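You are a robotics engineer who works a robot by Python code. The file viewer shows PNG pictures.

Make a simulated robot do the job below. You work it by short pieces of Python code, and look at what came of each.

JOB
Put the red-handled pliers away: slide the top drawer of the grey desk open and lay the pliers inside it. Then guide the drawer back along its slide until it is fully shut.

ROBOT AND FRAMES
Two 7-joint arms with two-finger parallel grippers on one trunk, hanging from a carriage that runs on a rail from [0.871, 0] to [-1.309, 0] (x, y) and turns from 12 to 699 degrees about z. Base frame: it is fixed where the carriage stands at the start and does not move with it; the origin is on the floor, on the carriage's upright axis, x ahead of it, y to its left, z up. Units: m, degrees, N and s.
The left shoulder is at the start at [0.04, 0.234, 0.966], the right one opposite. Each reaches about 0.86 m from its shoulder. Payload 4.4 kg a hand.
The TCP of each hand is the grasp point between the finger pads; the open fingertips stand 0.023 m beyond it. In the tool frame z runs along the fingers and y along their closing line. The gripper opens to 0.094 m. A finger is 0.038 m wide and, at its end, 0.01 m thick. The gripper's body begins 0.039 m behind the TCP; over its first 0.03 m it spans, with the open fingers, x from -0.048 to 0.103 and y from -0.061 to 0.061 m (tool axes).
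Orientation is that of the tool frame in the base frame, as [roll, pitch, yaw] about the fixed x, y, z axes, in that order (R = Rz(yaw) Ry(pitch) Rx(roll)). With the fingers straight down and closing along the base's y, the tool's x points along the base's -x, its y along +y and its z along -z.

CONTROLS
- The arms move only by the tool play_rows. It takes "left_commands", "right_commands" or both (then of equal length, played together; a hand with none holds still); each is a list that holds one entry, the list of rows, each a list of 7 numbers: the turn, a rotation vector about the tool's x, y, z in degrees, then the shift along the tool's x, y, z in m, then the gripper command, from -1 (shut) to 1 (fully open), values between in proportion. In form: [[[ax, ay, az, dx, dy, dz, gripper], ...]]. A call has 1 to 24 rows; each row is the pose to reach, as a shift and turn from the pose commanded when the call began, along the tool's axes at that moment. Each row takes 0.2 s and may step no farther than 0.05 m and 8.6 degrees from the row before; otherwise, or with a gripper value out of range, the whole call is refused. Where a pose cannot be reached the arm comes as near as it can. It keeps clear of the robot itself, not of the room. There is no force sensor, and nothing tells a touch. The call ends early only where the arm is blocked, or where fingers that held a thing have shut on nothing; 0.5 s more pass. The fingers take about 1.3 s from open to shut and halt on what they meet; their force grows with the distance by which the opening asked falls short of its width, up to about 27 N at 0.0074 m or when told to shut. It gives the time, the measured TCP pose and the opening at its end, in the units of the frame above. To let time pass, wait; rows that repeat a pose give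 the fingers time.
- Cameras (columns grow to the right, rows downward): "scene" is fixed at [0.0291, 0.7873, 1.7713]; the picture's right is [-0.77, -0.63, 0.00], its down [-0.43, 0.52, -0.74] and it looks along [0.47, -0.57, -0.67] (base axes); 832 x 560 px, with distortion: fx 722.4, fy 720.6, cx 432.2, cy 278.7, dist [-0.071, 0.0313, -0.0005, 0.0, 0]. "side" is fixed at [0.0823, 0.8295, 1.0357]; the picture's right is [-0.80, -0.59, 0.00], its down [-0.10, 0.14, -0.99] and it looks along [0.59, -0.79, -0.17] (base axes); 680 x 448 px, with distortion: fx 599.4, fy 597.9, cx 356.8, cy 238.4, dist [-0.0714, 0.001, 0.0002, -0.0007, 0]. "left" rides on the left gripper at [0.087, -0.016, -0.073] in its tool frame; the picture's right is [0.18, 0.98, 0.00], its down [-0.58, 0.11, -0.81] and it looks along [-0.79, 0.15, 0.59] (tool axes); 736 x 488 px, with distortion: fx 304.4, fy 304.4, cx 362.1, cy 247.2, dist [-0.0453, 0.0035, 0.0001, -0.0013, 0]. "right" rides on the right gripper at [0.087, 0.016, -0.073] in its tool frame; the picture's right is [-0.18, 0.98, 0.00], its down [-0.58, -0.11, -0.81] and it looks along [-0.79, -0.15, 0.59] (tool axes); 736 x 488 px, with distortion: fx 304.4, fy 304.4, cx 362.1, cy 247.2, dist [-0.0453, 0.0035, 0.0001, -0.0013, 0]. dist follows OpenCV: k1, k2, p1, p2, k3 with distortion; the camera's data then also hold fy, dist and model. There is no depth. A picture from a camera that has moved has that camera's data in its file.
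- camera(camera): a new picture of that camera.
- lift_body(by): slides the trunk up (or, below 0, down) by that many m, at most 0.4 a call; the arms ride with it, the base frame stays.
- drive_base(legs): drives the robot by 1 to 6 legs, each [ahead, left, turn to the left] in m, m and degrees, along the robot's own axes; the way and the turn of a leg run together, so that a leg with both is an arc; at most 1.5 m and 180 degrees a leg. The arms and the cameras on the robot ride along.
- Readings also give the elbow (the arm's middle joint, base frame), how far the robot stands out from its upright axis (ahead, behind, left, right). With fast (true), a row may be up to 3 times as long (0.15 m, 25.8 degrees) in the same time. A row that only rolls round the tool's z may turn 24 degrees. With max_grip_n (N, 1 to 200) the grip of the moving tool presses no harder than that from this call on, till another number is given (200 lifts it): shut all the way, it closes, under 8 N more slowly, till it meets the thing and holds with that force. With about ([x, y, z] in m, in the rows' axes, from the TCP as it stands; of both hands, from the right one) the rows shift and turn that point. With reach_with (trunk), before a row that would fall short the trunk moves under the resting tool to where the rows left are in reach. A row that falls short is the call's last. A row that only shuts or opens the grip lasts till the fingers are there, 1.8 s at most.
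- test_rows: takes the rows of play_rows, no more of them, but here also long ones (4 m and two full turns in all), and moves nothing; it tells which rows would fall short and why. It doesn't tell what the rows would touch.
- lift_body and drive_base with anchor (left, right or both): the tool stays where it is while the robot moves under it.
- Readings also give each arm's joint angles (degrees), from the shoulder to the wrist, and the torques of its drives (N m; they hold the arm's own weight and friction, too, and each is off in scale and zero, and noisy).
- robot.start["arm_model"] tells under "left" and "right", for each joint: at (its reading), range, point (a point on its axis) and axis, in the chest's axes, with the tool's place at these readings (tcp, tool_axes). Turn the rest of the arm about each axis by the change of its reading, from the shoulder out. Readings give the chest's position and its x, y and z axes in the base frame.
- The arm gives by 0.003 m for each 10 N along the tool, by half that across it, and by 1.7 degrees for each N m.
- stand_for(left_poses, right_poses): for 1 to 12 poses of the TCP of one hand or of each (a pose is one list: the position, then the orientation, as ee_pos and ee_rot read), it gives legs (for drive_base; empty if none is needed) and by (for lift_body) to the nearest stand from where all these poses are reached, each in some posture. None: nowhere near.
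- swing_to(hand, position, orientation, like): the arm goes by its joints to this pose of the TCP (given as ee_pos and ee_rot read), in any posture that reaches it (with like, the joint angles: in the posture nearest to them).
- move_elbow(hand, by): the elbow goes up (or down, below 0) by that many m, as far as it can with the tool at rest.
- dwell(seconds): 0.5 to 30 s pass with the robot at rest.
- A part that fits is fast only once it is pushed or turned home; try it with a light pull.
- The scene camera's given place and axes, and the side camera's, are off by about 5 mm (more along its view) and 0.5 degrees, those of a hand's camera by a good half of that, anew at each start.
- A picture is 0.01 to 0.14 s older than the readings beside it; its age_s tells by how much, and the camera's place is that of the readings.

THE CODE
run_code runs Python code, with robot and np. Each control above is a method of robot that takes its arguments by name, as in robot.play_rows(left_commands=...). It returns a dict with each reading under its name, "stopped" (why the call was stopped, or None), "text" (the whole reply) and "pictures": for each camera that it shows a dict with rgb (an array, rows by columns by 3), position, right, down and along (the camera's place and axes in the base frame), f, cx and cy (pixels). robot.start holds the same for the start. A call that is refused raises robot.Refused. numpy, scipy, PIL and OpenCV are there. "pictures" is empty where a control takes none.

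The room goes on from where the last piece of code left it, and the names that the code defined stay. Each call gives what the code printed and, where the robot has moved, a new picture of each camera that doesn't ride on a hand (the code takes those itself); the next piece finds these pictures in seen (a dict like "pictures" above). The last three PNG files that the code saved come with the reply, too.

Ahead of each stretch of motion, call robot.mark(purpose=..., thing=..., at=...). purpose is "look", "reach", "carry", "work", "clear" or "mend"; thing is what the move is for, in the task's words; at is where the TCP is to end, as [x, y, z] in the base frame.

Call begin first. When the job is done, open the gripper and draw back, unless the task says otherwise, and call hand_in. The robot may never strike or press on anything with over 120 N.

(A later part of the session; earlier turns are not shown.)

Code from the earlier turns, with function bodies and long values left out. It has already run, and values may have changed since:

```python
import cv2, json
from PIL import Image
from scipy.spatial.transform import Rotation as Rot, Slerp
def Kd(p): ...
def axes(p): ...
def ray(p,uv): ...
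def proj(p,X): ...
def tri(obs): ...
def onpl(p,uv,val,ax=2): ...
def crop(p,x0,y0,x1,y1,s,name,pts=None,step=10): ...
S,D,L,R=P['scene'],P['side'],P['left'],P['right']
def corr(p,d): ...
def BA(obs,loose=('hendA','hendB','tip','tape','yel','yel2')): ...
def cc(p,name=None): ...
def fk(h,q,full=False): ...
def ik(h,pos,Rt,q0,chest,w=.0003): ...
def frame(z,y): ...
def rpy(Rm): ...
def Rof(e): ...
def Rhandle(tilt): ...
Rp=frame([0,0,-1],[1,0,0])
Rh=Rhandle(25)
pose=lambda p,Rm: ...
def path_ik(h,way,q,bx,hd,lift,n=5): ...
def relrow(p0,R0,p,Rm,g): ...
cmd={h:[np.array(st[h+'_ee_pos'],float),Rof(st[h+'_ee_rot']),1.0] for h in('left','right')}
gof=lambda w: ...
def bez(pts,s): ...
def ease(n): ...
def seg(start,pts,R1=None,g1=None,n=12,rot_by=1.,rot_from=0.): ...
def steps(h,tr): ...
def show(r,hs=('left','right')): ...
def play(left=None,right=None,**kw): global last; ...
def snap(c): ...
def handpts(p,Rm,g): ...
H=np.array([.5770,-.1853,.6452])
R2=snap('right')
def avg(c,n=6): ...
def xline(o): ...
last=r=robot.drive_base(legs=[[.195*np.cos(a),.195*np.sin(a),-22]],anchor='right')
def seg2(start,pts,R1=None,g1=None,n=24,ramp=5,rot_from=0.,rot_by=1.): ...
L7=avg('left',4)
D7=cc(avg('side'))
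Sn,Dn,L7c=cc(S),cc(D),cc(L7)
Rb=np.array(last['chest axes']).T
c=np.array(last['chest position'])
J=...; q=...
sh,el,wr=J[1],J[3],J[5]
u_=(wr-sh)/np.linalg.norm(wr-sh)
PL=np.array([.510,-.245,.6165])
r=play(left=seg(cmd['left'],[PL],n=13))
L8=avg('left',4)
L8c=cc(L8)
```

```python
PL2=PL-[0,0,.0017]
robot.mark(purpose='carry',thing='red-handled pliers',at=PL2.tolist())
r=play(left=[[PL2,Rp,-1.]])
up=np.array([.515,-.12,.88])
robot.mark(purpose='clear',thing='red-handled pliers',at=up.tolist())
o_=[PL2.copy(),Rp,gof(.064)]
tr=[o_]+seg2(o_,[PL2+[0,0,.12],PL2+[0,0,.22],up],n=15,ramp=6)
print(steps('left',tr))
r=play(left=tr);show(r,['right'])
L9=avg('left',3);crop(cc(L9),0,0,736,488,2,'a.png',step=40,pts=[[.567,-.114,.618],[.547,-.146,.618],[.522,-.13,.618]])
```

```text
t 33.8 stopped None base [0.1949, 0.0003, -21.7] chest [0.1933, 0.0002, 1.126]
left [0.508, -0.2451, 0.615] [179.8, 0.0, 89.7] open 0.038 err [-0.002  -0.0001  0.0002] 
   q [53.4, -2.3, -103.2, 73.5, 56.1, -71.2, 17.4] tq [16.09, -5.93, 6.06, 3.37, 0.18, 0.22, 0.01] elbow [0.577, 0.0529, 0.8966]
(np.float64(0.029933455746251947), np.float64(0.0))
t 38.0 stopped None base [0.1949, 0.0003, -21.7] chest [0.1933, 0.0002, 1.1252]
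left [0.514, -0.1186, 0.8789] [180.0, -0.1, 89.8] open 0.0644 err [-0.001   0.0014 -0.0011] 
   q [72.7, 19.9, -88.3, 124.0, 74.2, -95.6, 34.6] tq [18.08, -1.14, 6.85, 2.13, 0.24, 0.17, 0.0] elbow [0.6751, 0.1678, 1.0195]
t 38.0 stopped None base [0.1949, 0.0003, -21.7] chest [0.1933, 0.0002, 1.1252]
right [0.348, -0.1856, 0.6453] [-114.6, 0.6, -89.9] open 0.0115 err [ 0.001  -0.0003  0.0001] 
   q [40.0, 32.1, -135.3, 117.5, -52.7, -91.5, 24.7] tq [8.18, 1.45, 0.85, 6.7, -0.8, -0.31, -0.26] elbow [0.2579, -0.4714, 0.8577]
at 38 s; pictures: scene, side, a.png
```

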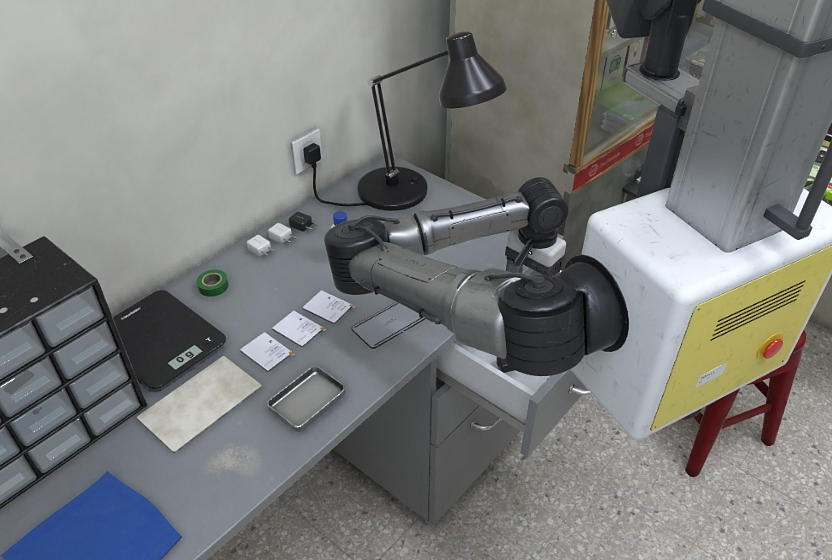

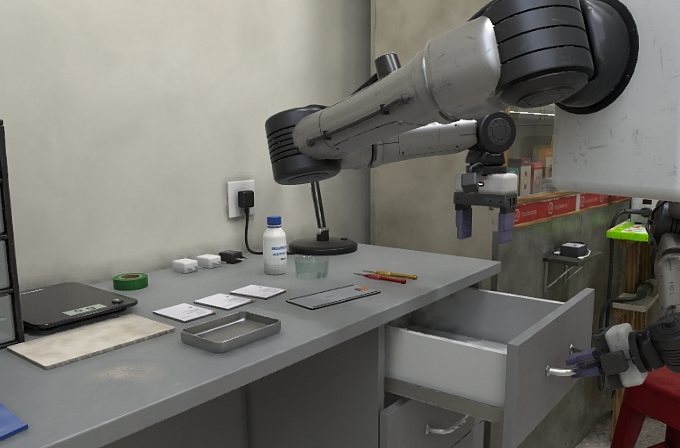

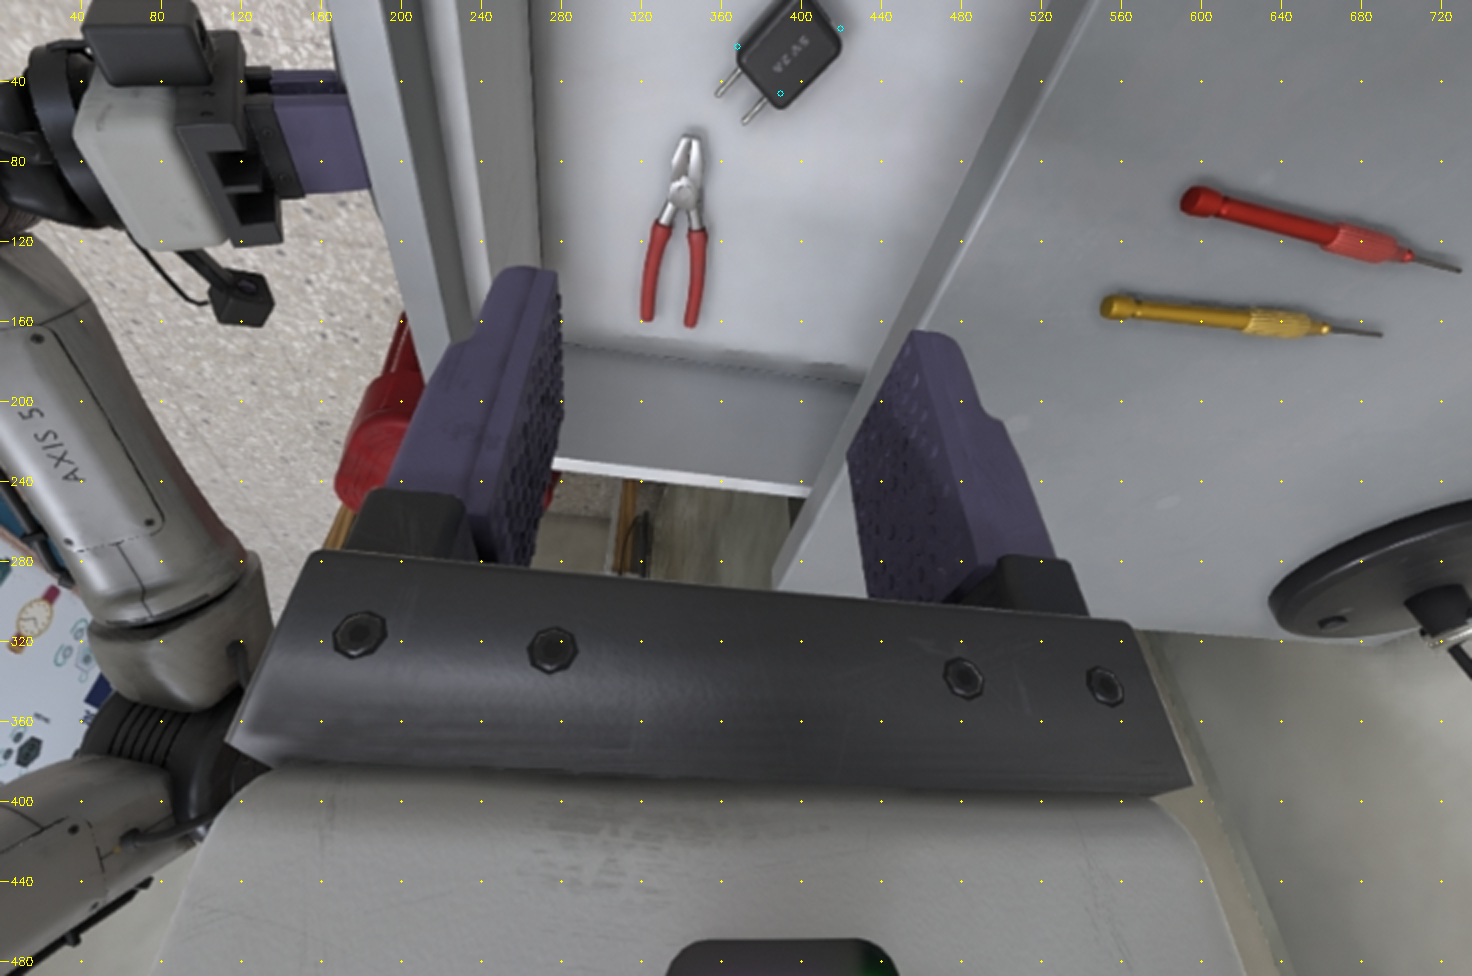

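```python
HC=H+[.0045,.0005,.0003]
robot.mark(purpose='work',thing='top drawer (guide it shut)',at=H.tolist())
r=play(right=seg(cmd['right'],[HC],n=20))
R10=avg('right',3)
Image.fromarray(np.vstack([R2['rgb'],R10['rgb']])).save('a.png')
D10=avg('side')
Image.fromarray(cv2.resize(np.hstack([D['rgb'][290:448,365:500],D10['rgb'][290:448,365:500]]),None,fx=5,fy=5,interpolation=cv2.INTER_CUBIC)).save('b.png')
```

```text
t 42.3 stopped None base [0.1948, 0.0003, -21.7] chest [0.1904, 0.0003, 1.125]
right [0.5769, -0.1851, 0.6466] [-114.9, 0.5, -89.9] open 0.0115 err [-0.0046 -0.0003  0.0011] 
   q [48.0, 24.7, -112.6, 98.7, -33.4, -64.6, 19.5] tq [19.04, -1.91, 7.14, 4.03, -1.25, -0.33, -0.31] elbow [0.3297, -0.4489, 0.8817]
at 42 s; pictures: scene, side, a.png, b.png
```

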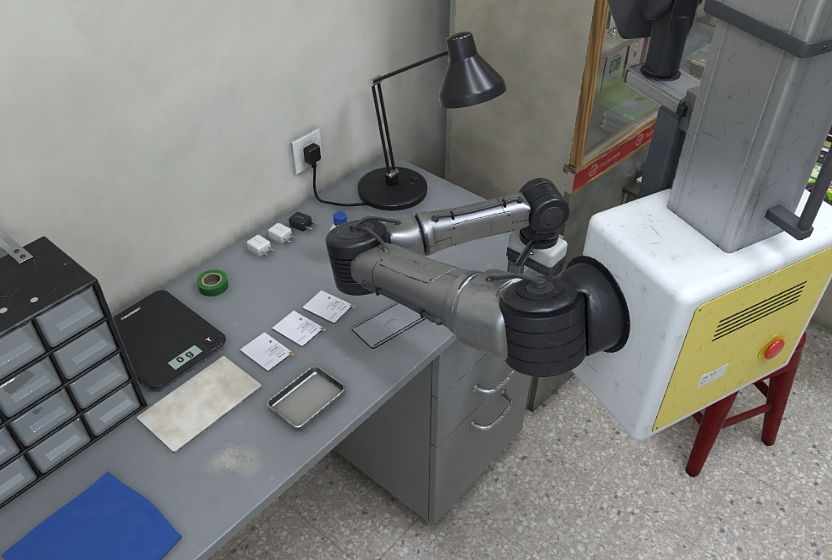

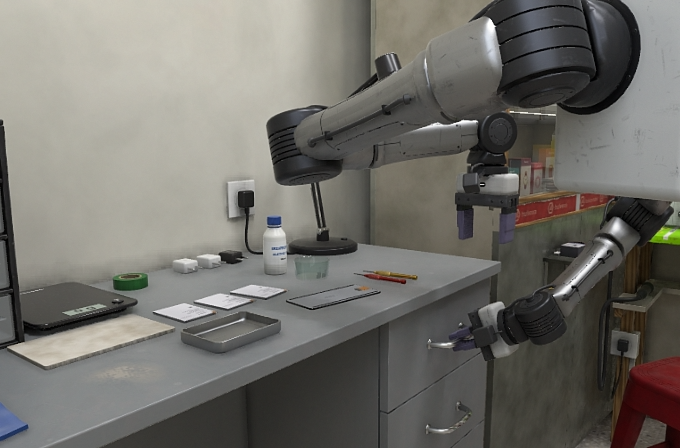

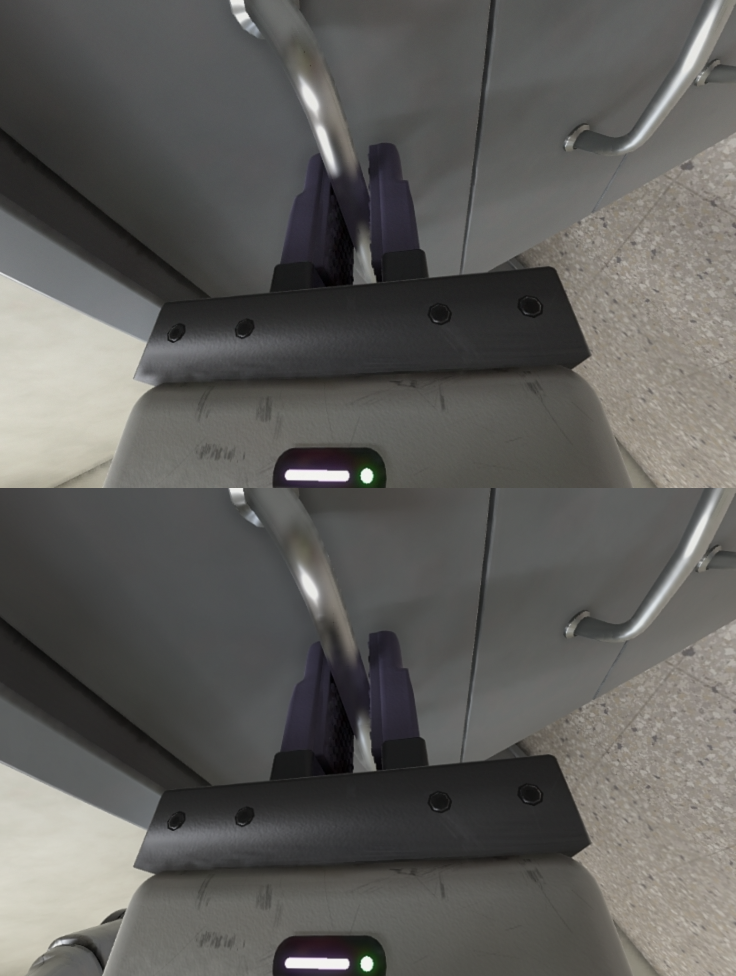

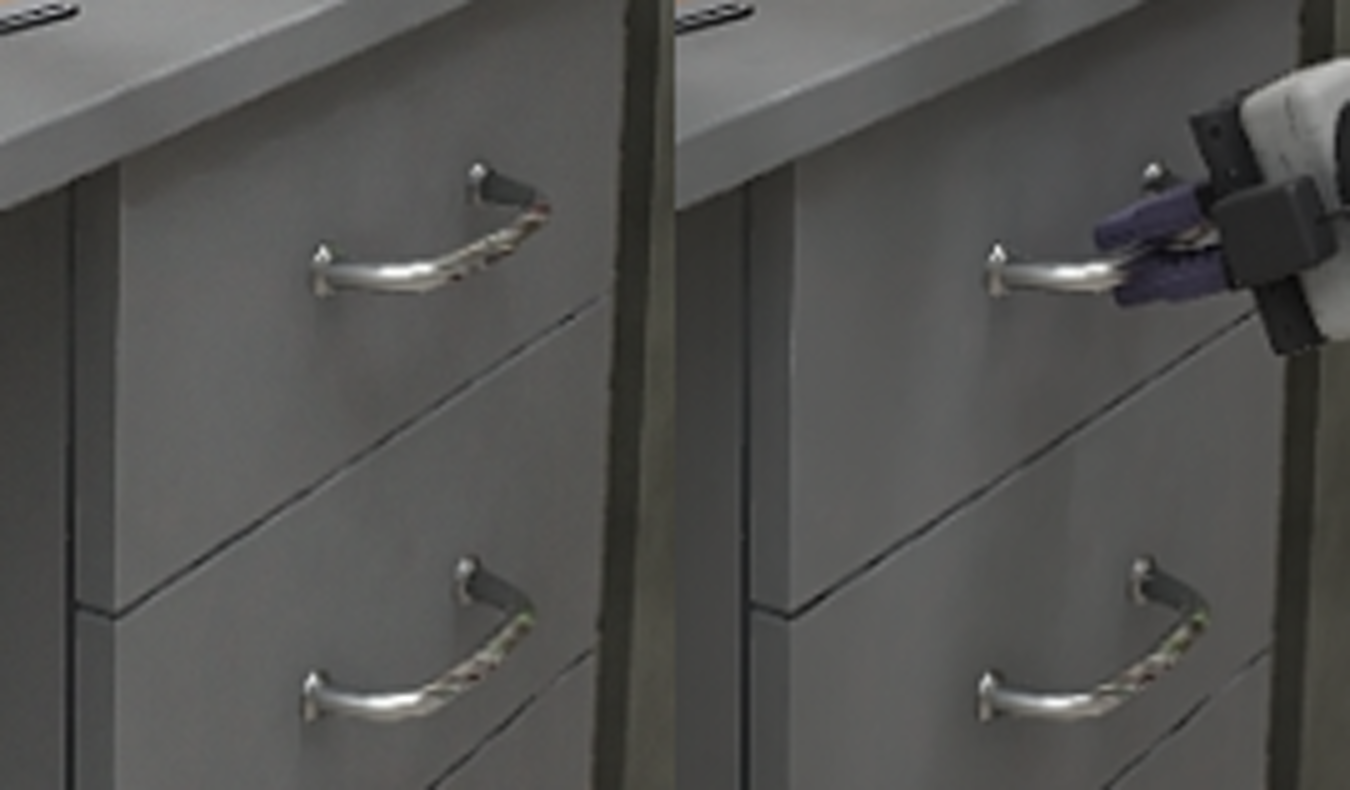

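```python
back=H-Rh[:,2]*.13
robot.mark(purpose='clear',thing='handle of the top drawer',at=back.tolist())
o_=[HC.copy(),Rh,gof(.034)]
tr=[o_]+seg(o_,[back],n=10)
for i,w in enumerate(tr):
    if i>=3: w[2]=min(1.,gof(.034)+(i-2)*.3)
r=play(right=tr);show(r,['left'])
D11=avg('side');S11=avg('scene');R11=snap('right')
def shift(a,b,box):
    x0,y0,x1,y1=box;f=lambda p:cv2.cvtColor(p['rgb'][y0:y1,x0:x1],cv2.COLOR_RGB2GRAY).astype(np.float32)
    return cv2.findTransformECC(f(a),f(b),np.eye(2,3,dtype=np.float32),cv2.MOTION_TRANSLATION)[1][:,2]
print('top handle shift px',shift(D,D11,(420,315,480,355)),'second',shift(D,D11,(418,398,478,440)))
Image.fromarray(np.vstack([S['rgb'],S11['rgb']])).save('a.png')
Image.fromarray(R11['rgb']).save('b.png')
```

```text
t 45.4 stopped None base [0.1949, 0.0003, -21.7] chest [0.1917, -0.0002, 1.1253]
right [0.4612, -0.1862, 0.7017] [-115.0, 0.6, -89.9] open 0.0942 err [ 0.002  -0.0009  0.0016] 
   q [44.4, 34.8, -117.1, 121.9, -40.0, -78.9, 12.8] tq [11.74, 1.97, 2.91, 5.81, -0.89, -0.29, -0.11] elbow [0.2775, -0.4906, 0.8819]
t 45.4 stopped None base [0.1949, 0.0003, -21.7] chest [0.1917, -0.0002, 1.1253]
left [0.5129, -0.1173, 0.8802] [-179.8, -0.3, 89.8] open 0.0644 err [-0.0021  0.0027  0.0002] 
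   q [72.7, 19.8, -88.3, 123.9, 74.2, -95.6, 34.6] tq [17.92, -1.63, 6.68, 2.28, 0.08, 0.15, 0.04] elbow [0.6751, 0.1644, 1.0167]
top handle shift px [-0.0158  0.094 ] second [-0.2476  0.1203]
at 45 s; pictures: scene, side, a.png, b.png
```

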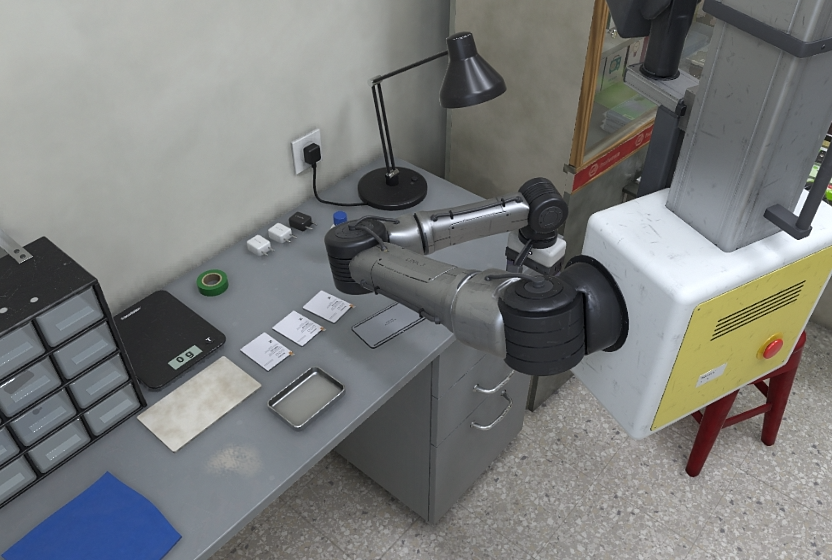

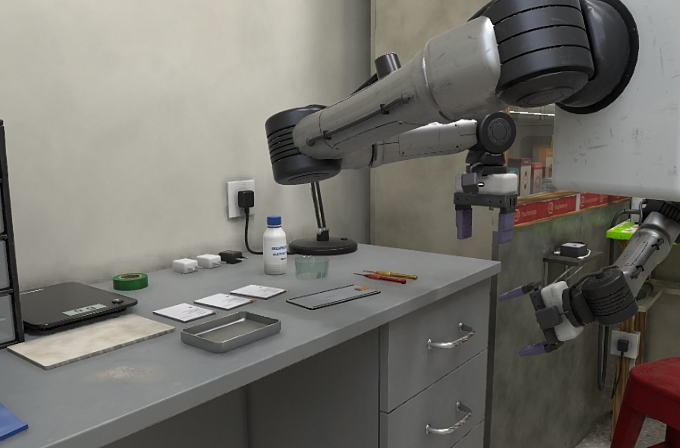

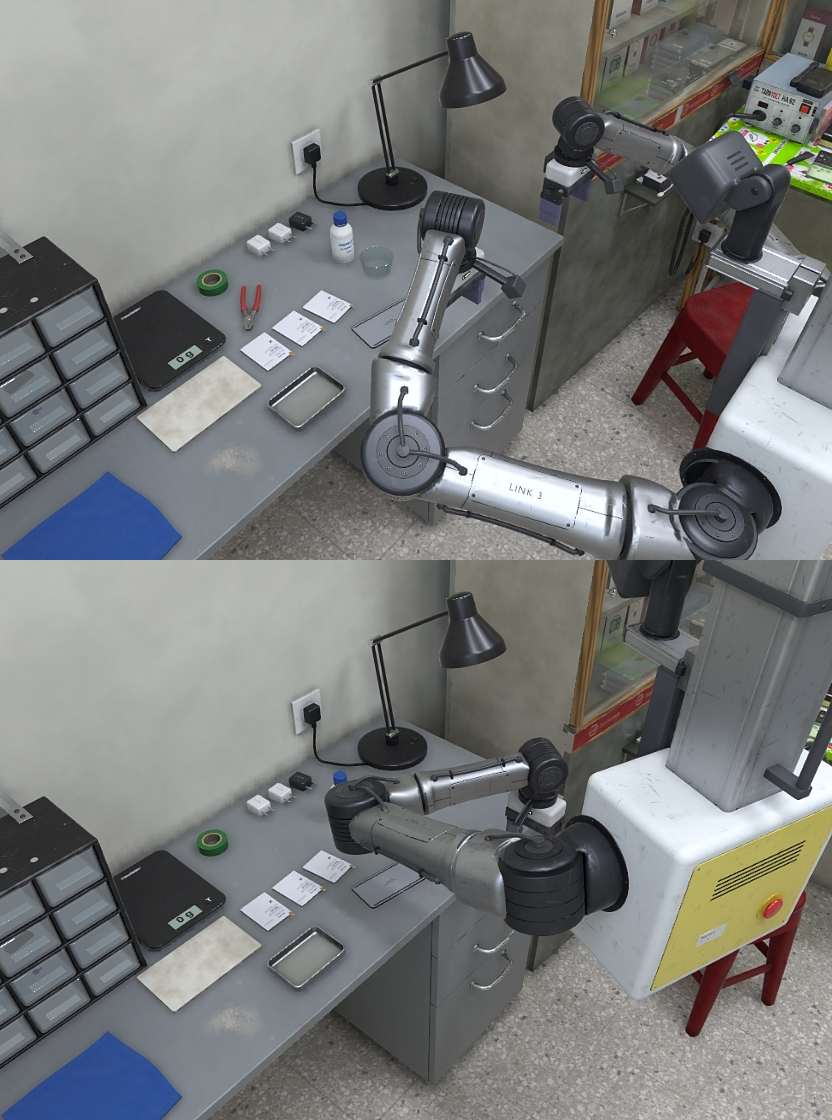

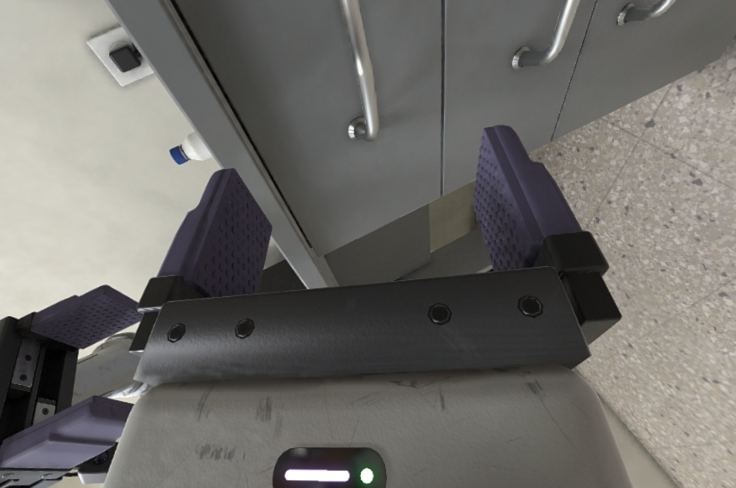

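Request:
hand_in()

```text
Handed in.
```

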